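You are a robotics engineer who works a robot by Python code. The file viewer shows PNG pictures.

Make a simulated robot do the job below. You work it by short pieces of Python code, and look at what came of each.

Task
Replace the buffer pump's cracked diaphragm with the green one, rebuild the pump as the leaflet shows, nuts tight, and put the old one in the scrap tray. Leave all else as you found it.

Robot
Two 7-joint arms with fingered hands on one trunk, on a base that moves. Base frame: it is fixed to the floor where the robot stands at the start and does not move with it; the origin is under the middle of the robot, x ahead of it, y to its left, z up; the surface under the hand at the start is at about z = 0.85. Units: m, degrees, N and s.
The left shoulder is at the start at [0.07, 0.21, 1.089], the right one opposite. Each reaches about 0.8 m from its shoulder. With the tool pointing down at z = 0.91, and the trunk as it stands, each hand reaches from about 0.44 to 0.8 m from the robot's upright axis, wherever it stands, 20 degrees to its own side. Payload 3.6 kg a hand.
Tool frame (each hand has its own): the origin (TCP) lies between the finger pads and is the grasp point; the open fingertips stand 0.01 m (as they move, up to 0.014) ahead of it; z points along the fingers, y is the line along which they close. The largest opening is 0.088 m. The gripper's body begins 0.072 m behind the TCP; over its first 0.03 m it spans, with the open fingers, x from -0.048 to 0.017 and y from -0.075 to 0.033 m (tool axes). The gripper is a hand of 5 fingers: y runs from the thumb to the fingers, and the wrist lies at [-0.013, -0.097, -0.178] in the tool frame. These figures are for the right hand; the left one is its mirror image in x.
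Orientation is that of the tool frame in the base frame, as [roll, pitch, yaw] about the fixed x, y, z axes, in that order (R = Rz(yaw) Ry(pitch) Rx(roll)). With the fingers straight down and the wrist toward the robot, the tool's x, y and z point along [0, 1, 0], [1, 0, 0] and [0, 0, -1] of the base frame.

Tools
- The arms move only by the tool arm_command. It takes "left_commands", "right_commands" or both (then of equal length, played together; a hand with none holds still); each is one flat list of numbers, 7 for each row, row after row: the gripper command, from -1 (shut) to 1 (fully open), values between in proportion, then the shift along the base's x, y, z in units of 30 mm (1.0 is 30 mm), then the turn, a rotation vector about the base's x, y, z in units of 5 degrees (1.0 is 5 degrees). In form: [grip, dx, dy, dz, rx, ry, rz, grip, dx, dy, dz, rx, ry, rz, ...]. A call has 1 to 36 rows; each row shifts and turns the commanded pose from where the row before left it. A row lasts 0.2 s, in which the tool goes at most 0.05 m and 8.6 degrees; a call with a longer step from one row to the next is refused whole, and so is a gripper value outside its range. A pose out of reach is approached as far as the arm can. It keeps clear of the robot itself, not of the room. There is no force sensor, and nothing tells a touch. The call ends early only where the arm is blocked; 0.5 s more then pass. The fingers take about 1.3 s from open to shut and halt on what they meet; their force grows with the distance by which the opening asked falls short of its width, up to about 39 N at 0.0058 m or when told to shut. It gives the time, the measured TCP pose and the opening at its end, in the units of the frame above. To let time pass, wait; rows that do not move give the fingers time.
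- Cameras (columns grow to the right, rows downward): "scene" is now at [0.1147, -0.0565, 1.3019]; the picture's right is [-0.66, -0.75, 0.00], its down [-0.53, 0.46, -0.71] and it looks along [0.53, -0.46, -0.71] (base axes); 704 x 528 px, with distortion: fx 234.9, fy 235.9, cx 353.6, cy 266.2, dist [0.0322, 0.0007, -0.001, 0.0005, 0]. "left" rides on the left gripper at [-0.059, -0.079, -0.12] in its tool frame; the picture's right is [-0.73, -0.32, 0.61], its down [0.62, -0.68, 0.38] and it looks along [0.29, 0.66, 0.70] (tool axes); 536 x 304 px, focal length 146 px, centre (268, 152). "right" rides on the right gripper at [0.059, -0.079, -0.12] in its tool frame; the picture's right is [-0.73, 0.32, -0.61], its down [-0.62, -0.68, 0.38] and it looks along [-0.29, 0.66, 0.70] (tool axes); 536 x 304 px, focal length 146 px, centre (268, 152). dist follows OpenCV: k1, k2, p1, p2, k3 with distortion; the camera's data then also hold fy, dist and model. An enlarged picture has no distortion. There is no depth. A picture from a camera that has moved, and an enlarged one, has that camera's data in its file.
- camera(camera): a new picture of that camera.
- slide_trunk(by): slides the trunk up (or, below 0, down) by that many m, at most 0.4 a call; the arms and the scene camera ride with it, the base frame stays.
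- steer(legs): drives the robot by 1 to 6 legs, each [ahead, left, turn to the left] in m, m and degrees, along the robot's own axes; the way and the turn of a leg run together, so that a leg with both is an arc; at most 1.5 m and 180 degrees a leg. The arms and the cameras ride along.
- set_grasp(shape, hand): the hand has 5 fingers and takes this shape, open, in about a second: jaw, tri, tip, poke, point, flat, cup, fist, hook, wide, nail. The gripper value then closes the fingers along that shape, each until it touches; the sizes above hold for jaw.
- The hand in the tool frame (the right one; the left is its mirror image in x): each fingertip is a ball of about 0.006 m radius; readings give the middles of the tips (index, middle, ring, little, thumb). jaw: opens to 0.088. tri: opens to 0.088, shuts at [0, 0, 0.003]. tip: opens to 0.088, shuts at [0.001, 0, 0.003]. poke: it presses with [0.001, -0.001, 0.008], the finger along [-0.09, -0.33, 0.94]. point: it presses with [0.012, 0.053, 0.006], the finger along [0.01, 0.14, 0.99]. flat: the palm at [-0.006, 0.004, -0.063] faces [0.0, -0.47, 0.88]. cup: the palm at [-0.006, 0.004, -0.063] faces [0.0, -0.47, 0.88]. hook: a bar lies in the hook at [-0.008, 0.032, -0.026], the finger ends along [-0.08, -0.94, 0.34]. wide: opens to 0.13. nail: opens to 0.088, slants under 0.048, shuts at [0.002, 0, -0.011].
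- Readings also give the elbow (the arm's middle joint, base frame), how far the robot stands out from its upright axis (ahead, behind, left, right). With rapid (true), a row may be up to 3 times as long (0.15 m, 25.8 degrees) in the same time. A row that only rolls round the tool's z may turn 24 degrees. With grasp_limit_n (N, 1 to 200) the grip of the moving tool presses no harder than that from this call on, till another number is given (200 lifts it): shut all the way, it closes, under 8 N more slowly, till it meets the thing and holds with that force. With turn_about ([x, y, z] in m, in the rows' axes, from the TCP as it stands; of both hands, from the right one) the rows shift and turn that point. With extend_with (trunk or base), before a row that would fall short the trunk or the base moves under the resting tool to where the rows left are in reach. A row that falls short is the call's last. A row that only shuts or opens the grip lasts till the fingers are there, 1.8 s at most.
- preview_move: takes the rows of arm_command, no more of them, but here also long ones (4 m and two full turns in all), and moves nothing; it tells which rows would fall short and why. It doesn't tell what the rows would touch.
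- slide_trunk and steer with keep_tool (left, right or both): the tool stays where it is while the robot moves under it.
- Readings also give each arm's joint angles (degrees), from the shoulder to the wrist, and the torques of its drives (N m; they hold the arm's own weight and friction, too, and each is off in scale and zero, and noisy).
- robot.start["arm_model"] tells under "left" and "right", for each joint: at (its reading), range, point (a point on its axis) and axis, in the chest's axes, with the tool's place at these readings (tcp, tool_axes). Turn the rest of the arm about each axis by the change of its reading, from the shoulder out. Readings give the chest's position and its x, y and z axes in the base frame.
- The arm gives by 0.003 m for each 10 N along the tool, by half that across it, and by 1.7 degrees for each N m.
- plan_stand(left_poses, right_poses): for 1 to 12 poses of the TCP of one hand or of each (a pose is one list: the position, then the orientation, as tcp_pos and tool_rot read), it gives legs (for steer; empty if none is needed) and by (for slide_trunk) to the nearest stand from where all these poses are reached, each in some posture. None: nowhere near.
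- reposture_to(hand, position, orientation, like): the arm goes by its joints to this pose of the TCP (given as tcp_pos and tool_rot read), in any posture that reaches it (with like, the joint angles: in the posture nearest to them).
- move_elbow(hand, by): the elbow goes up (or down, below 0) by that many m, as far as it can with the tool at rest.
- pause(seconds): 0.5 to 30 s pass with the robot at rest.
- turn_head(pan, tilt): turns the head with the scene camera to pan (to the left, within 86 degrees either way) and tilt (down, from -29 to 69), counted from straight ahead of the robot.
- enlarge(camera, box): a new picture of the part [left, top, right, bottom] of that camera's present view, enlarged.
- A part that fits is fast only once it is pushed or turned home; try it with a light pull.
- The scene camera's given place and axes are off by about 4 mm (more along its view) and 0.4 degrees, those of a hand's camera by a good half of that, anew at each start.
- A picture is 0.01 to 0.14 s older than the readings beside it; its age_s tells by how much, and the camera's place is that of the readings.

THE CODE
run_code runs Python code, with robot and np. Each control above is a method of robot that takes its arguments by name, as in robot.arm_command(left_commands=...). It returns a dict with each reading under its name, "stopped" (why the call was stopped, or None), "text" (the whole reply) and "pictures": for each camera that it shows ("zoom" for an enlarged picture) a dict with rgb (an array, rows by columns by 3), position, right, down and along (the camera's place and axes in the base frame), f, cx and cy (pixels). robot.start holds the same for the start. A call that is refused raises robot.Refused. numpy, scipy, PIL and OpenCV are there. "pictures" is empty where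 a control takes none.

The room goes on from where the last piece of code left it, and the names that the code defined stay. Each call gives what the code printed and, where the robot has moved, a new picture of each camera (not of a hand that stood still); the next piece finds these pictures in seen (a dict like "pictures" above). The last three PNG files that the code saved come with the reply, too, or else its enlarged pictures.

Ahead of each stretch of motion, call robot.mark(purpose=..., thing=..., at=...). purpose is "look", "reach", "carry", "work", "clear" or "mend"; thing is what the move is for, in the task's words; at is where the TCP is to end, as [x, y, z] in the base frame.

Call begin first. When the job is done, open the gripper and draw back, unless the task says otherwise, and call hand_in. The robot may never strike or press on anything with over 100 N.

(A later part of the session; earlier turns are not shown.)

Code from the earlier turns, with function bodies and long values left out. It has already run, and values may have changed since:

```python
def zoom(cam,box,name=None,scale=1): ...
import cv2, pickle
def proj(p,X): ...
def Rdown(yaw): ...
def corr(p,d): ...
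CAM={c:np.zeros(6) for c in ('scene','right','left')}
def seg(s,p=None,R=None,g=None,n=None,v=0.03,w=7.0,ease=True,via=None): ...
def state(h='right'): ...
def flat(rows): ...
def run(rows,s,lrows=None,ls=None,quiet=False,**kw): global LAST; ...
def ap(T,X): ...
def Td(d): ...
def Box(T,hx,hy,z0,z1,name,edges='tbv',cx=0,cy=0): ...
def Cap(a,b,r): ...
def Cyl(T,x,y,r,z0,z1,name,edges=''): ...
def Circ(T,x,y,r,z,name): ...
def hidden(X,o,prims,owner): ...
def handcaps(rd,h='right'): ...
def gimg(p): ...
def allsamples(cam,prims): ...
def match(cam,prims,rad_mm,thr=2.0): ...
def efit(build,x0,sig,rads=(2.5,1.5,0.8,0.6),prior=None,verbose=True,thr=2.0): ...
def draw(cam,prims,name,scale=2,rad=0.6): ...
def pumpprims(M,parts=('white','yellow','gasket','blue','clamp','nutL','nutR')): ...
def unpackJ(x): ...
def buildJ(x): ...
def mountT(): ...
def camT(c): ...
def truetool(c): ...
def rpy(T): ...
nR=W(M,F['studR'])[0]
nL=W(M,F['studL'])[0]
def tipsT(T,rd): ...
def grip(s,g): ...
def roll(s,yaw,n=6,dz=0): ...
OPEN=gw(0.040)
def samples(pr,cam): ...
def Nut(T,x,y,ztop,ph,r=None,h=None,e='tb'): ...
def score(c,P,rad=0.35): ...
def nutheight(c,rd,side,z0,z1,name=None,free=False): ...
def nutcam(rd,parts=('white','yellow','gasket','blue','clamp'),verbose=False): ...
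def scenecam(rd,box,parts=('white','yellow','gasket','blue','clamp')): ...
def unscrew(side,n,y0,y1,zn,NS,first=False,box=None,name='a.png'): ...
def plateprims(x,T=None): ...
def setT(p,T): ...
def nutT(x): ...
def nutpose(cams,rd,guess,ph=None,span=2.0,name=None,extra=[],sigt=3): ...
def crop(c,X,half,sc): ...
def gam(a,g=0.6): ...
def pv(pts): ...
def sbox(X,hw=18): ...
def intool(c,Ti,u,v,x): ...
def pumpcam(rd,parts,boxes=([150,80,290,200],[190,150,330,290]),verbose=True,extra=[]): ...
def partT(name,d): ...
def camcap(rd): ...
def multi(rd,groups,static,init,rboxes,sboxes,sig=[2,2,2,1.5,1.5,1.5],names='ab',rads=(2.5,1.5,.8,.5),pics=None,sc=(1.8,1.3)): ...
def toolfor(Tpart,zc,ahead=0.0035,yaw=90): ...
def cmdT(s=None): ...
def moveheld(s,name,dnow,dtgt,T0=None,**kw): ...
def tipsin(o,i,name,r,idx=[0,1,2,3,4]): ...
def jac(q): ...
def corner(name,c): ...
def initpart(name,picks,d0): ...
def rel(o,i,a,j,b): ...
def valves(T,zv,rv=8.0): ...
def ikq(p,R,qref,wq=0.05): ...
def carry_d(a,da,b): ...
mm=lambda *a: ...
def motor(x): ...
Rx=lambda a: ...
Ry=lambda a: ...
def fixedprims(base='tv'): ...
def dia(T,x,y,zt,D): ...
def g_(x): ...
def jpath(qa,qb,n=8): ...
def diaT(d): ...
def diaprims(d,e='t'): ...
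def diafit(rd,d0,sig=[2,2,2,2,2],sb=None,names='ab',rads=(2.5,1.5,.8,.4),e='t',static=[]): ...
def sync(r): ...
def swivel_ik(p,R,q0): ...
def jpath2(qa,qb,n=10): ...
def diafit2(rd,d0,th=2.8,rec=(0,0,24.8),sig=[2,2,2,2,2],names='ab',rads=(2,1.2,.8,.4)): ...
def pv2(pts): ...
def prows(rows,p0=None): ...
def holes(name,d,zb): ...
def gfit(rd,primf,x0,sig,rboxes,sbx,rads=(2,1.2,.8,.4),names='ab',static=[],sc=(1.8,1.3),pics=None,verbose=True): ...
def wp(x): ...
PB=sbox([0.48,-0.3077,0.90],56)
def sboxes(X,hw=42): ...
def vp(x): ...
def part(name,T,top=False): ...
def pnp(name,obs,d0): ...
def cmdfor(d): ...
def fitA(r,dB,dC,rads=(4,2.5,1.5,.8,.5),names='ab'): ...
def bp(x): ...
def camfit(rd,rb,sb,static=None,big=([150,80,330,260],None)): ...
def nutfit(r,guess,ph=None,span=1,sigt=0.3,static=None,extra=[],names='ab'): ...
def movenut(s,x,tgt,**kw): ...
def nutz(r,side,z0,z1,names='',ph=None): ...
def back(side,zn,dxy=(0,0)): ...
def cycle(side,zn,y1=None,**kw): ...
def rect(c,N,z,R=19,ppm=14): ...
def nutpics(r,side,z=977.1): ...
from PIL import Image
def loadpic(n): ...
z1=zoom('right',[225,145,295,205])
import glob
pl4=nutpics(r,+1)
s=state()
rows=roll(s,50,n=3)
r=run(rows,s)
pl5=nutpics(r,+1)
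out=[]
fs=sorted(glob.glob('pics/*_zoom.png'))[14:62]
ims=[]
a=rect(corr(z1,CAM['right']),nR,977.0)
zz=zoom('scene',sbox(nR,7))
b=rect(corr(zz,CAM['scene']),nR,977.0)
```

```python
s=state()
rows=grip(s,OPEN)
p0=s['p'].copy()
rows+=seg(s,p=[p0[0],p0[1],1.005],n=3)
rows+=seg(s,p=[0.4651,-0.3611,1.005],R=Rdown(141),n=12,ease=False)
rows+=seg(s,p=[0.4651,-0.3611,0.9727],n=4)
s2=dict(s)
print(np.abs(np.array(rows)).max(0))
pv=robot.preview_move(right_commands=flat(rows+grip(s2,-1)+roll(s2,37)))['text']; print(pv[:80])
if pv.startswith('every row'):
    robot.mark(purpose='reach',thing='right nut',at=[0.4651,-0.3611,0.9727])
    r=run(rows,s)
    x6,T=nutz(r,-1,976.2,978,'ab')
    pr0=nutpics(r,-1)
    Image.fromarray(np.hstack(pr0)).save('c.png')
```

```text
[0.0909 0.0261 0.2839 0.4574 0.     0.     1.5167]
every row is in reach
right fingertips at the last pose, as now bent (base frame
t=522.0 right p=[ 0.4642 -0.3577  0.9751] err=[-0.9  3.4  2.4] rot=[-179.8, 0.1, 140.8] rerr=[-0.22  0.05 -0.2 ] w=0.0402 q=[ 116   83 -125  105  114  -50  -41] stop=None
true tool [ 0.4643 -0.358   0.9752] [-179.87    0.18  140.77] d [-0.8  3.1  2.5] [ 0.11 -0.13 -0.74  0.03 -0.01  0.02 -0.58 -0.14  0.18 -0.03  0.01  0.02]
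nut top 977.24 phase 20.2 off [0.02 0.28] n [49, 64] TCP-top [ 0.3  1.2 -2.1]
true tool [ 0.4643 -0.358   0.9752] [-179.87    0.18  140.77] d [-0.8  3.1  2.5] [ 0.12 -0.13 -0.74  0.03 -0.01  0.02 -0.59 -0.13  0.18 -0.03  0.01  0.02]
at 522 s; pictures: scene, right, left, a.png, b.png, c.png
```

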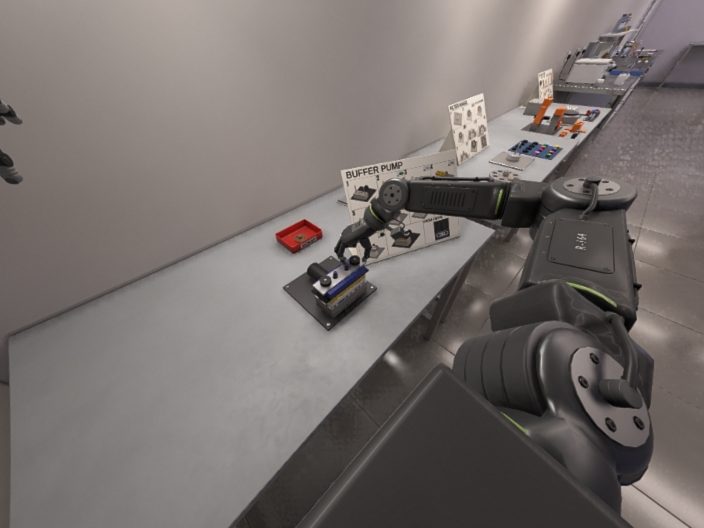

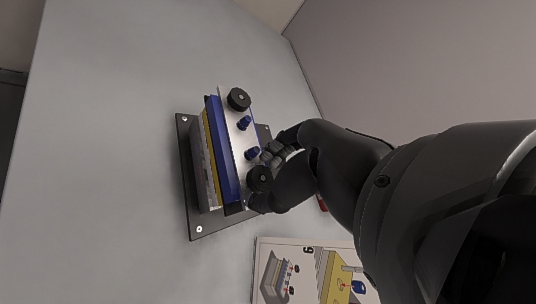

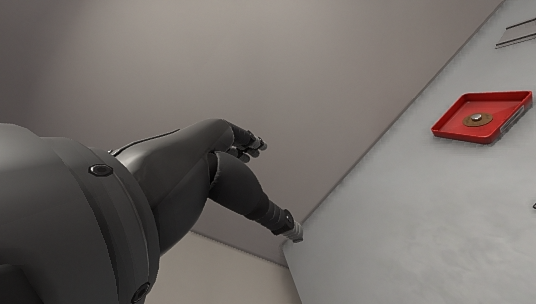

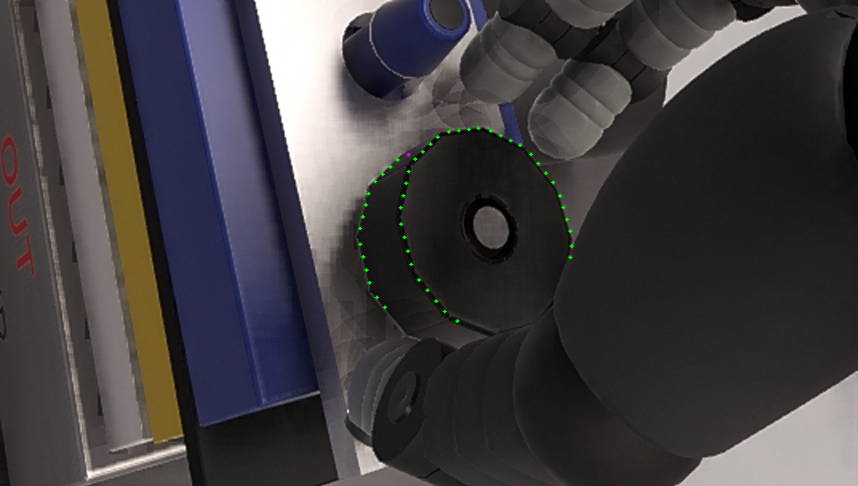

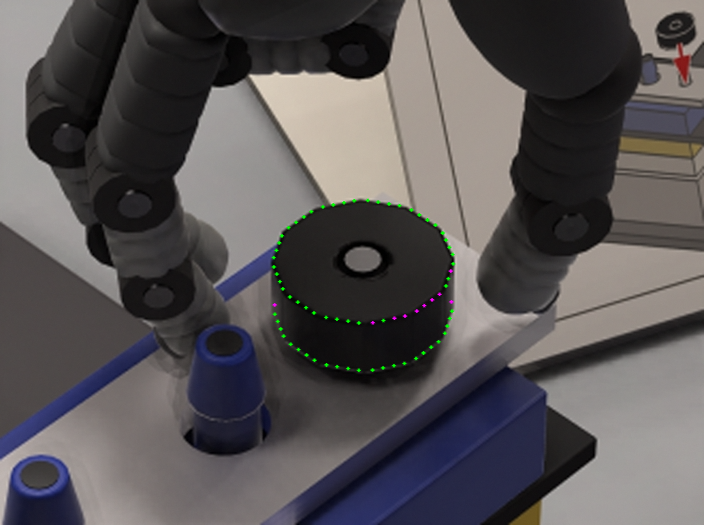

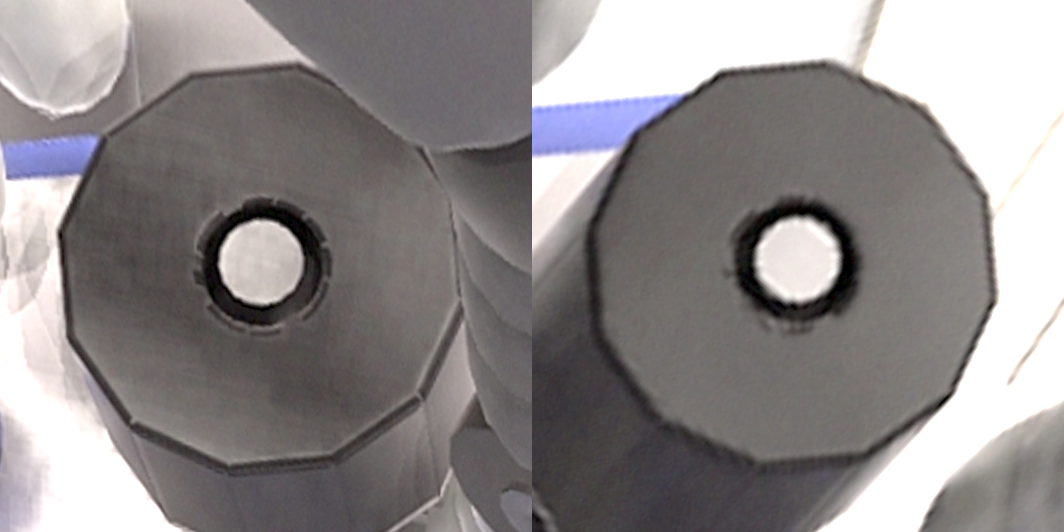

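```python
s=state()
robot.mark(purpose='work',thing='right nut',at=[0.4651,-0.3611,0.9725])
rows=grip(s,-1)+roll(s,50,dz=-0.0002)
r=run(rows,s)
print({k:np.round(v,1) for k,v in r.items() if 'right_joint torque' in k})
x7,T=nutz(r,-1,976.2,978,'a')
pr1=nutpics(r,-1)
Image.fromarray(np.vstack([np.hstack(pr0),np.hstack(pr1)])).save('c.png')
```

```text
t=524.8 right p=[ 0.4661 -0.3568  0.9727] err=[1.  4.3 0.2] rot=[179.7, 0.1, 50.3] rerr=[-0.27 -0.17  0.3 ] w=0.0133 q=[ 110   75 -121  126   49  -80   97] stop=None
{'right_joint torques': array([ 6.9, -4. ,  4.3, -0.2, -0.1, -0.5,  0.2])}
true tool [ 0.4657 -0.3576  0.9745] [179.67   0.23  50.25] d [0.6 3.5 2. ] [ 0.58 -0.86  0.02  0.07  0.04 -0.04 -0.52 -0.26 -0.1  -0.03  0.01 -0.  ]
nut top 976.85 phase 19.8 off [0.12 0.16] n [30, 16] TCP-top [ 1.7  1.6 -2.4]
true tool [ 0.4657 -0.3576  0.9745] [179.67   0.23  50.25] d [0.6 3.5 2. ] [ 0.58 -0.86  0.02  0.07  0.04 -0.04 -0.51 -0.27 -0.1  -0.03  0.01 -0.  ]
at 525 s; pictures: scene, right, a.png, c.png
```

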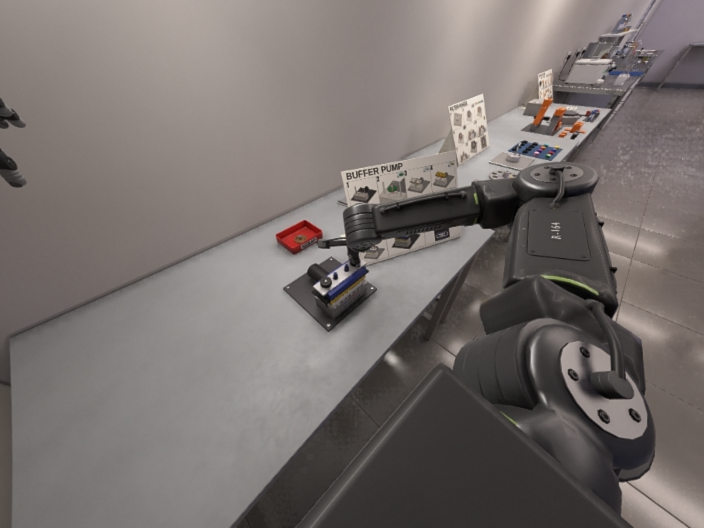

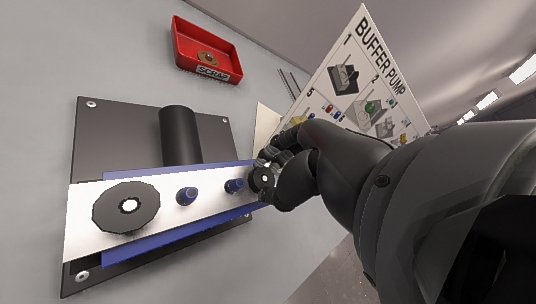

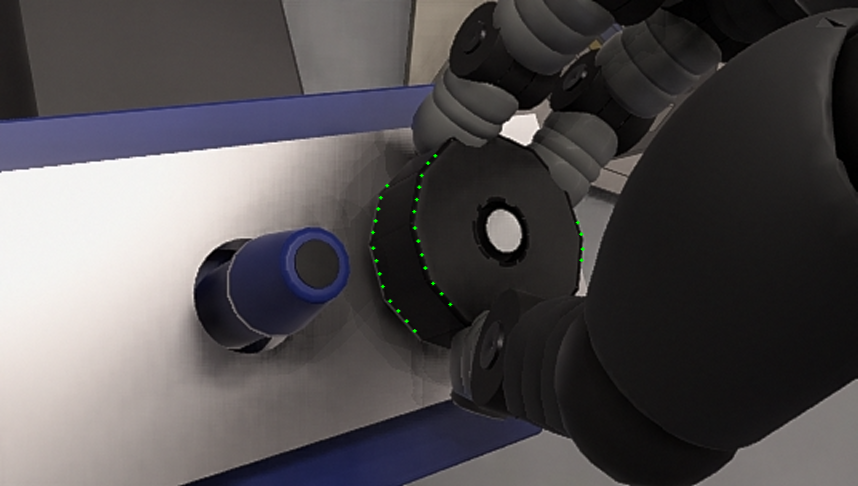

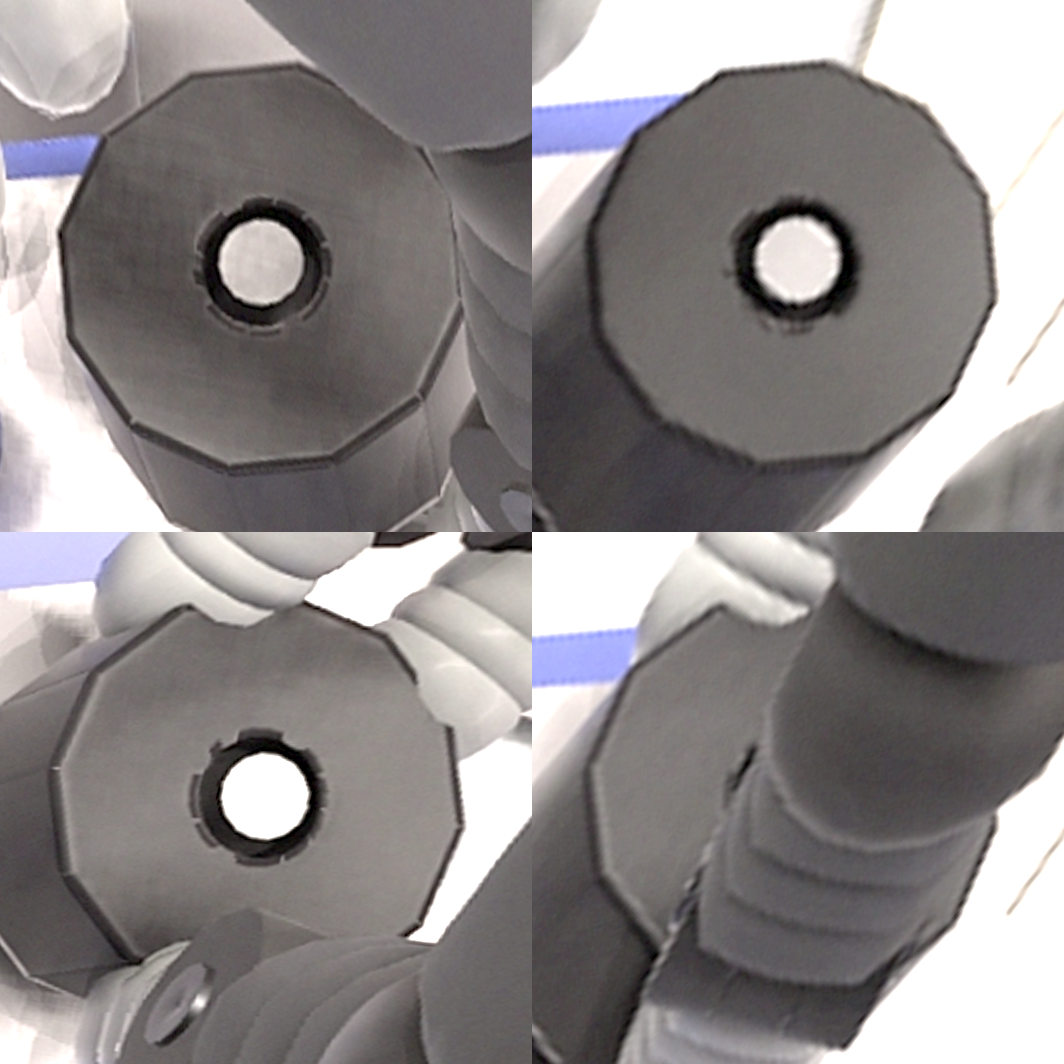

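```python
from scipy.optimize import least_squares
from scipy.ndimage import map_coordinates, gaussian_filter
def rawrect(c,N,z,R=19,ppm=14):
    n=2*R*ppm;u=(np.arange(n)+0.5)/ppm-R
    X=np.stack([N[0]*1000-u[:,None]+0*u[None,:],N[1]*1000-u[None,:]+0*u[:,None],np.full((n,n),z)],-1).reshape(-1,3)/1000
    uv=proj(c,X).reshape(n,n,2).astype(np.float32)-0.5
    return cv2.remap(np.ascontiguousarray(c['rgb']),uv[...,0],uv[...,1],cv2.INTER_CUBIC).astype(float).mean(2)
def studoff(c,N,name=''):
    g=gaussian_filter(rawrect(c,N,977.0),1.0); c0=np.array([266.,266.])
    # stud disc
    sub=g[196:336,196:336]; th=(np.percentile(sub,90)+np.percentile(sub,10))/2
    n,lab,st,cen=cv2.connectedComponentsWithStats((sub>th).astype(np.uint8)); i=lab[70,70]; sc=cen[i]+196; sr=np.sqrt(st[i,4]/np.pi)/14
    # nut outline: dark line minimum
    pts=[]
    for a in np.radians(np.arange(0,360,3)):
        rr=np.arange(180,222,0.25); d=np.array([np.cos(a),np.sin(a)])
        v=map_coordinates(g,[sc[1]+rr*d[1],sc[0]+rr*d[0]],order=1); inner=np.median(v[:20])
        gr=np.gradient(v); j=np.argmin(gr)
        if v[j:].min()<inner-3: pts.append(sc+rr[j]*d)
    pts=np.array(pts)
    def res(x):
        d=pts-x[:2]; an=np.arctan2(d[:,1],d[:,0]); w=(an-x[3]+np.pi/12)%(np.pi/6)-np.pi/12
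        return np.hypot(*d.T)*np.cos(w)-x[2]
    best=min((least_squares(res,[*sc,193,p],loss='cauchy',f_scale=1) for p in np.radians([0,10,20])),key=lambda o:o.cost)
    nc=best.x[:2]; v=N[:2]-c['position'][:2]; h=c['position'][2]-0.977; L=np.linalg.norm(v); vi=np.array([-v[1],-v[0]])/L
    off=(sc-nc)/14
    print(name,'stud r %.2f apothem %.2f n %d rms %.2f'%(sr,best.x[2]/14,len(pts),np.median(np.abs(best.fun))),'off along %.3f across %.3f -> stud above nut by %.2f mm'%(off@vi,off@[vi[1],-vi[0]],(off@vi)*h/L))
c035=corr(loadpic('pics/035_zoom'),CAM['scene'])
studoff(c035,nR,'right nut, start ')
studoff(corr(zz,CAM['scene']),nR,'right nut, notch190')
zl=corr(zoom('scene',sbox(nL,7)),CAM['scene'])
studoff(zl,nL,'left nut now      ')
for n in ('003','008','063','066'):
    try: studoff(corr(loadpic('pics/%s_zoom'%n),CAM['scene']),nL,'left nut start '+n)
    except Exception as e: print(n,e)
Image.fromarray(np.hstack([rect(c035,nR,977),rect(corr(zz,CAM['scene']),nR,977),rect(zl,nL,977)])).save('a.png')
```

```text
right nut, start  stud r 2.99 apothem 13.79 n 110 rms 0.64 off along 0.494 across -0.016 -> stud above nut by 0.35 mm
right nut, notch190 stud r 3.00 apothem 13.83 n 116 rms 0.54 off along 0.609 across -0.013 -> stud above nut by 0.57 mm
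left nut now       stud r 2.98 apothem 13.81 n 117 rms 0.70 off along 0.628 across -0.017 -> stud above nut by 0.70 mm
left nut start 003 stud r 3.10 apothem 13.75 n 111 rms 0.57 off along 0.634 across -0.033 -> stud above nut by 0.53 mm
left nut start 008 stud r 3.09 apothem 13.78 n 115 rms 0.83 off along 0.590 across -0.022 -> stud above nut by 0.49 mm
left nut start 063 stud r 3.09 apothem 13.78 n 116 rms 0.61 off along 0.542 across -0.037 -> stud above nut by 0.45 mm
left nut start 066 stud r 3.10 apothem 13.78 n 116 rms 0.76 off along 0.599 across -0.022 -> stud above nut by 0.50 mm
at 525 s; pictures: a.png
```

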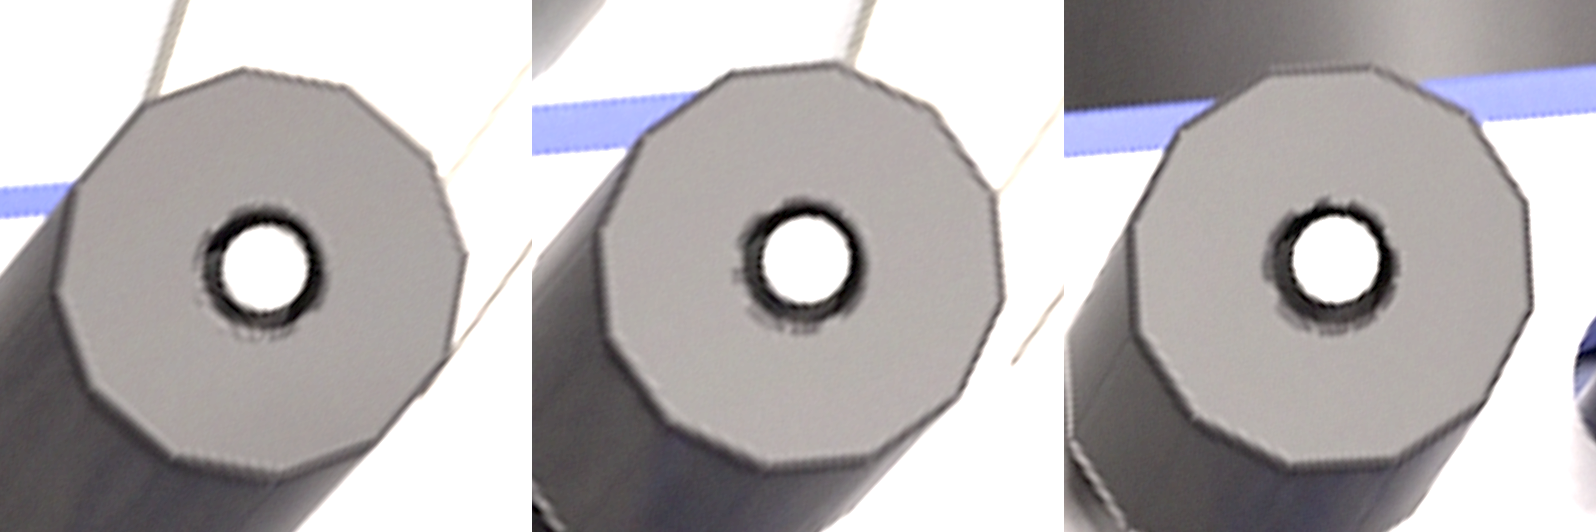

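```python
s=state()
rows=grip(s,OPEN)
p0=s['p'].copy()
rows+=seg(s,p=[p0[0],p0[1],1.01],n=3,ease=False)
rows+=seg(s,p=[0.41,-0.37,1.11],R=Rdown(70),g=1,n=7)
print(np.array(rows).round(2))
pv=robot.preview_move(right_commands=flat(rows))['text']; print(pv[:300])
if pv.startswith('every row'):
    robot.mark(purpose='clear',thing='right nut',at=[0.41,-0.37,1.11])
    r=run(rows,s)
    a=zoom('scene',PB); Image.fromarray(a['rgb']).save('a.png')
    b=zoom('scene',[268,210,332,260]); Image.fromarray(b['rgb']).save('b.png')
```

```text
[[-0.09  0.    0.    0.    0.    0.    0.  ]
 [-0.09  0.    0.    0.42  0.    0.    0.  ]
 [-0.09  0.    0.    0.42  0.    0.    0.  ]
 [-0.09 -0.    0.    0.42  0.    0.    0.  ]
 [ 0.06 -0.17 -0.03  0.3  -0.    0.    0.36]
 [ 0.22 -0.26 -0.04  0.48 -0.    0.    0.57]
 [ 0.38 -0.32 -0.05  0.58 -0.    0.    0.7 ]
 [ 0.53 -0.34 -0.05  0.62 -0.    0.    0.74]
 [ 0.69 -0.32 -0.05  0.58 -0.    0.    0.7 ]
 [ 0.84 -0.26 -0.04  0.48 -0.    0.    0.57]
 [ 1.   -0.17 -0.03  0.3  -0.    0.    0.36]]
right hand would fall short: row 8, 9, 10, 11 (row 8: joint 3, 6 at its end (1 is at the shoulder); short by 0.01 m and 2.0 degrees; another posture of the arm reaches the last pose; with extend_with the robot looks for a place from which the rows are in reach)
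right fingertips at the last pose, as
at 525 s; pictures: scene
```

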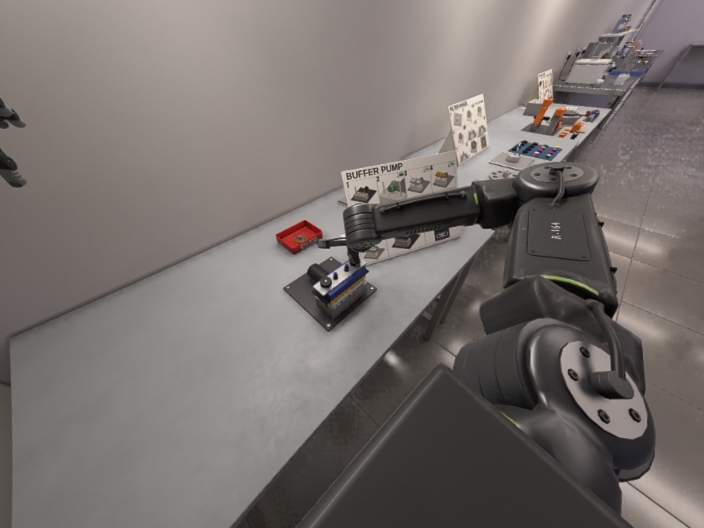

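```python
from scipy.spatial.transform import Rotation as Rot
def mk(p,R,n=7):
    s=state(); rows=grip(s,OPEN); p0=s['p'].copy()
    rows+=seg(s,p=[p0[0],p0[1],1.01],n=3,ease=False)
    rows+=seg(s,p=p,R=R,g=1,n=n)
    return rows,s
for p,yaw,tilt in (([0.45,-0.37,1.11],70,0),([0.45,-0.37,1.11],70,20),([0.43,-0.37,1.11],75,20),([0.43,-0.37,1.11],75,30),([0.46,-0.36,1.10],80,0),([0.42,-0.37,1.12],70,30)):
    R=Rot.from_rotvec(np.radians([0,-tilt,0])).as_matrix()@Rdown(yaw)
    rows,s=mk(p,R,8)
    print(p,yaw,tilt,np.abs(np.linalg.norm(np.array(rows)[:,4:],axis=1)).max().round(2),robot.preview_move(right_commands=flat(rows))['text'][:110].replace('\n',' | '))
```

```text
[0.45, -0.37, 1.11] 70 0 0.64 every row is in reach | right fingertips at the last pose, as now bent (base frame): [[0.462, -0.361, 1.109], [0
[0.45, -0.37, 1.11] 70 20 0.9 every row is in reach | right fingertips at the last pose, as now bent (base frame): [[0.462, -0.361, 1.113], [0
[0.43, -0.37, 1.11] 75 20 1.02 every row is in reach | right fingertips at the last pose, as now bent (base frame): [[0.441, -0.36, 1.113], [0.
[0.43, -0.37, 1.11] 75 30 1.24 right hand would fall short: row 11, 12 (row 11: joint 4 at its end (1 is at the shoulder); short by 0.005 m a
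[0.46, -0.36, 1.1] 80 0 0.96 every row is in reach | right fingertips at the last pose, as now bent (base frame): [[0.471, -0.349, 1.098], [0
[0.42, -0.37, 1.12] 70 30 1.15 right hand would fall short: row 10, 11, 12 (row 10: joint 4 at its end (1 is at the shoulder); short by 0.007
at 525 s; pictures: scene
```

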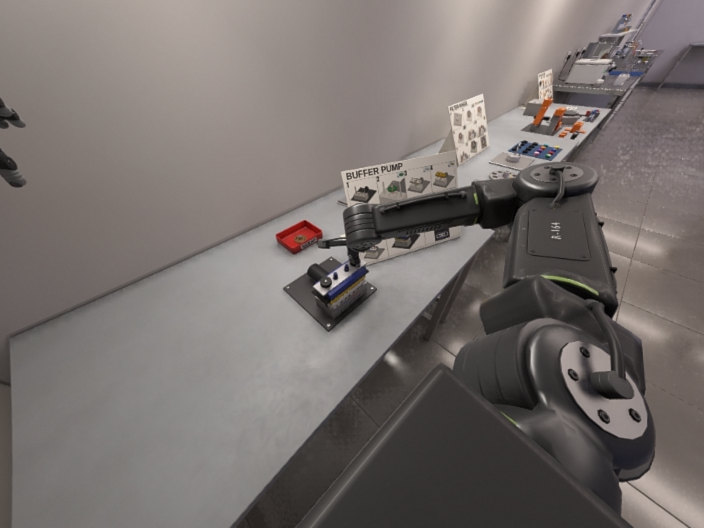

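```python
R=Rot.from_rotvec(np.radians([0,-10,0])).as_matrix()@Rdown(70)
rows,s=mk([0.445,-0.37,1.115],R,6)
pv=robot.preview_move(right_commands=flat(rows))['text']; print(pv[:100])
if pv.startswith('every row'):
    robot.mark(purpose='clear',thing='right nut',at=[0.445,-0.37,1.115])
    r=run(rows,s)
    a=zoom('scene',PB); Image.fromarray(a['rgb']).save('a.png')
    b=zoom('scene',[268,210,332,260]); Image.fromarray(b['rgb']).save('b.png')
    zr=corr(zoom('scene',sbox(nR,7)),CAM['scene']); zl=corr(zoom('scene',sbox(nL,7)),CAM['scene'])
    studoff(zr,nR,'right'); studoff(zl,nL,'left')
    Image.fromarray(np.hstack([rect(zl,nL,977),rect(zr,nR,977)])).save('c.png')
```

```text
every row is in reach
right fingertips at the last pose, as now bent (base frame): [[0.457, -0.362, 
t=528.2 right p=[ 0.4447 -0.3707  1.1153] err=[-0.3 -0.7  0.3] rot=[170.5, -3.4, 70.2] rerr=[-0.04 -0.08 -0.09] w=0.0878 q=[ 137   91 -118  132   63  -79   63] stop=None
right stud r 2.99 apothem 13.83 n 114 rms 0.72 off along 0.650 across -0.001 -> stud above nut by 0.60 mm
left stud r 2.99 apothem 13.81 n 117 rms 0.64 off along 0.577 across -0.010 -> stud above nut by 0.63 mm
at 528 s; pictures: scene, right, a.png, b.png, c.png
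```

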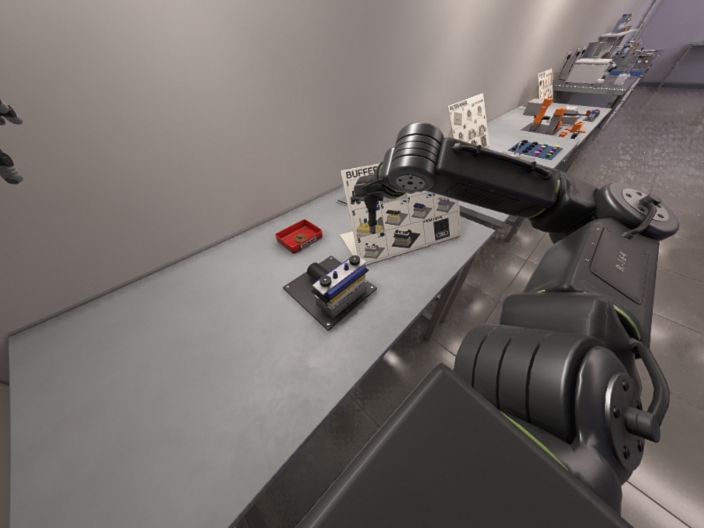

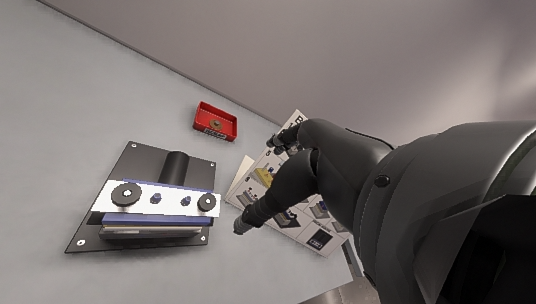

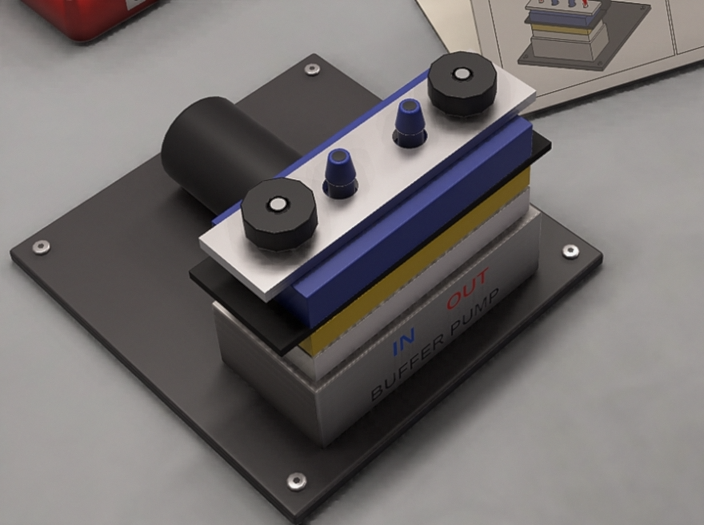

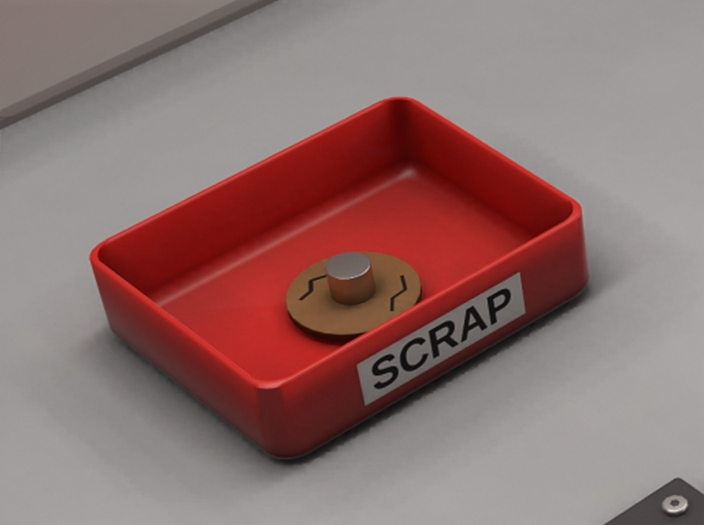

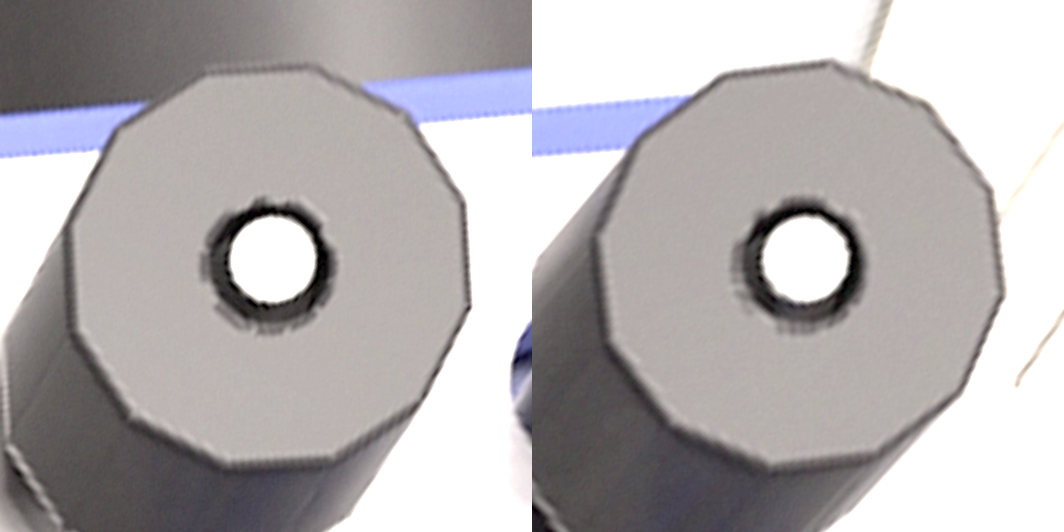

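```python
c0=robot.start['pictures']['scene']; c1=seen['scene']
def top(c,z=0.85):
    xs=np.arange(0.95,0.2,-0.001); ys=np.arange(0.2,-0.9,-0.001)
    X=np.stack([xs[:,None]+0*ys[None,:],ys[None,:]+0*xs[:,None],np.full((len(xs),len(ys)),z)],-1).reshape(-1,3)
    d=X-np.array(c['position']); P=np.stack([d@np.array(c['right']),d@np.array(c['down']),d@np.array(c['along'])],1)
    K=np.array([[234.9,0,353.6],[0,235.9,266.2],[0,0,1]])
    uv=cv2.projectPoints(P,np.zeros(3),np.zeros(3),K,np.array([0.0322,0.0007,-0.001,0.0005,0]))[0].reshape(len(xs),len(ys),2).astype(np.float32)
    return cv2.remap(np.ascontiguousarray(c['rgb']),uv[...,0],uv[...,1],cv2.INTER_CUBIC)
Image.fromarray(np.vstack([top(c0),top(c1)])).save('a.png')
print(np.round(r['left_tcp_pos'],3) if 'left_tcp_pos' in r else [k for k in r])
```

```text
[0.62  0.048 1.298]
at 528 s; pictures: a.png
```

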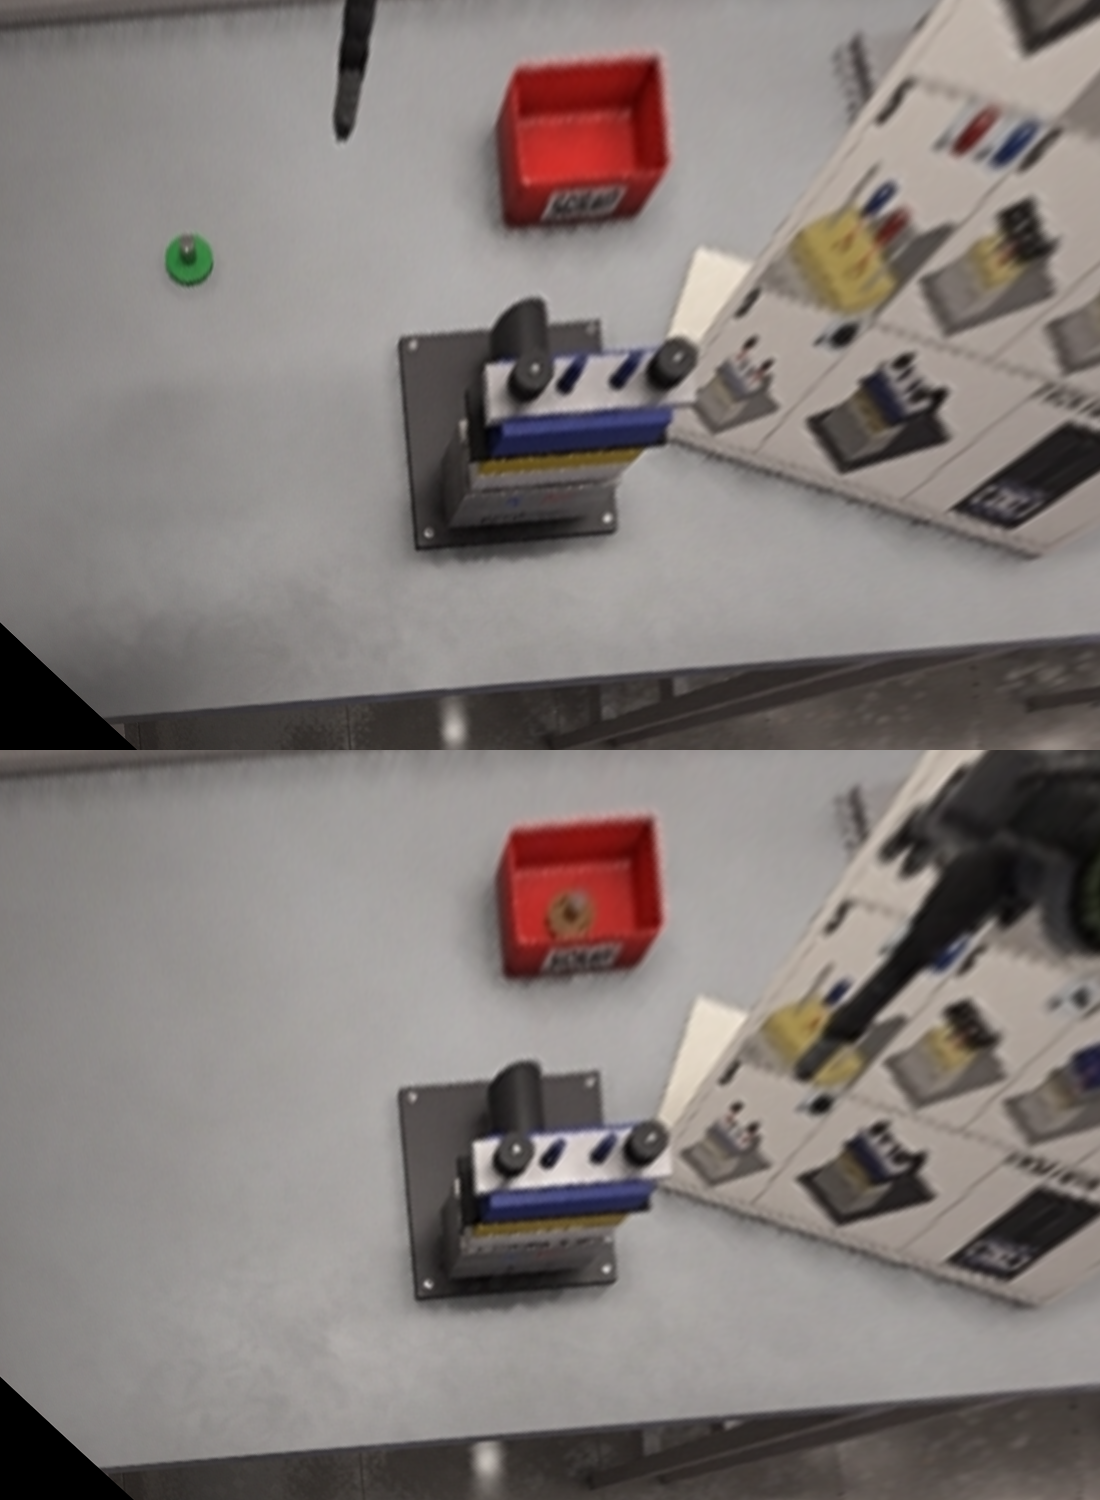

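Request:
hand_in()

```text
Handed in.
```

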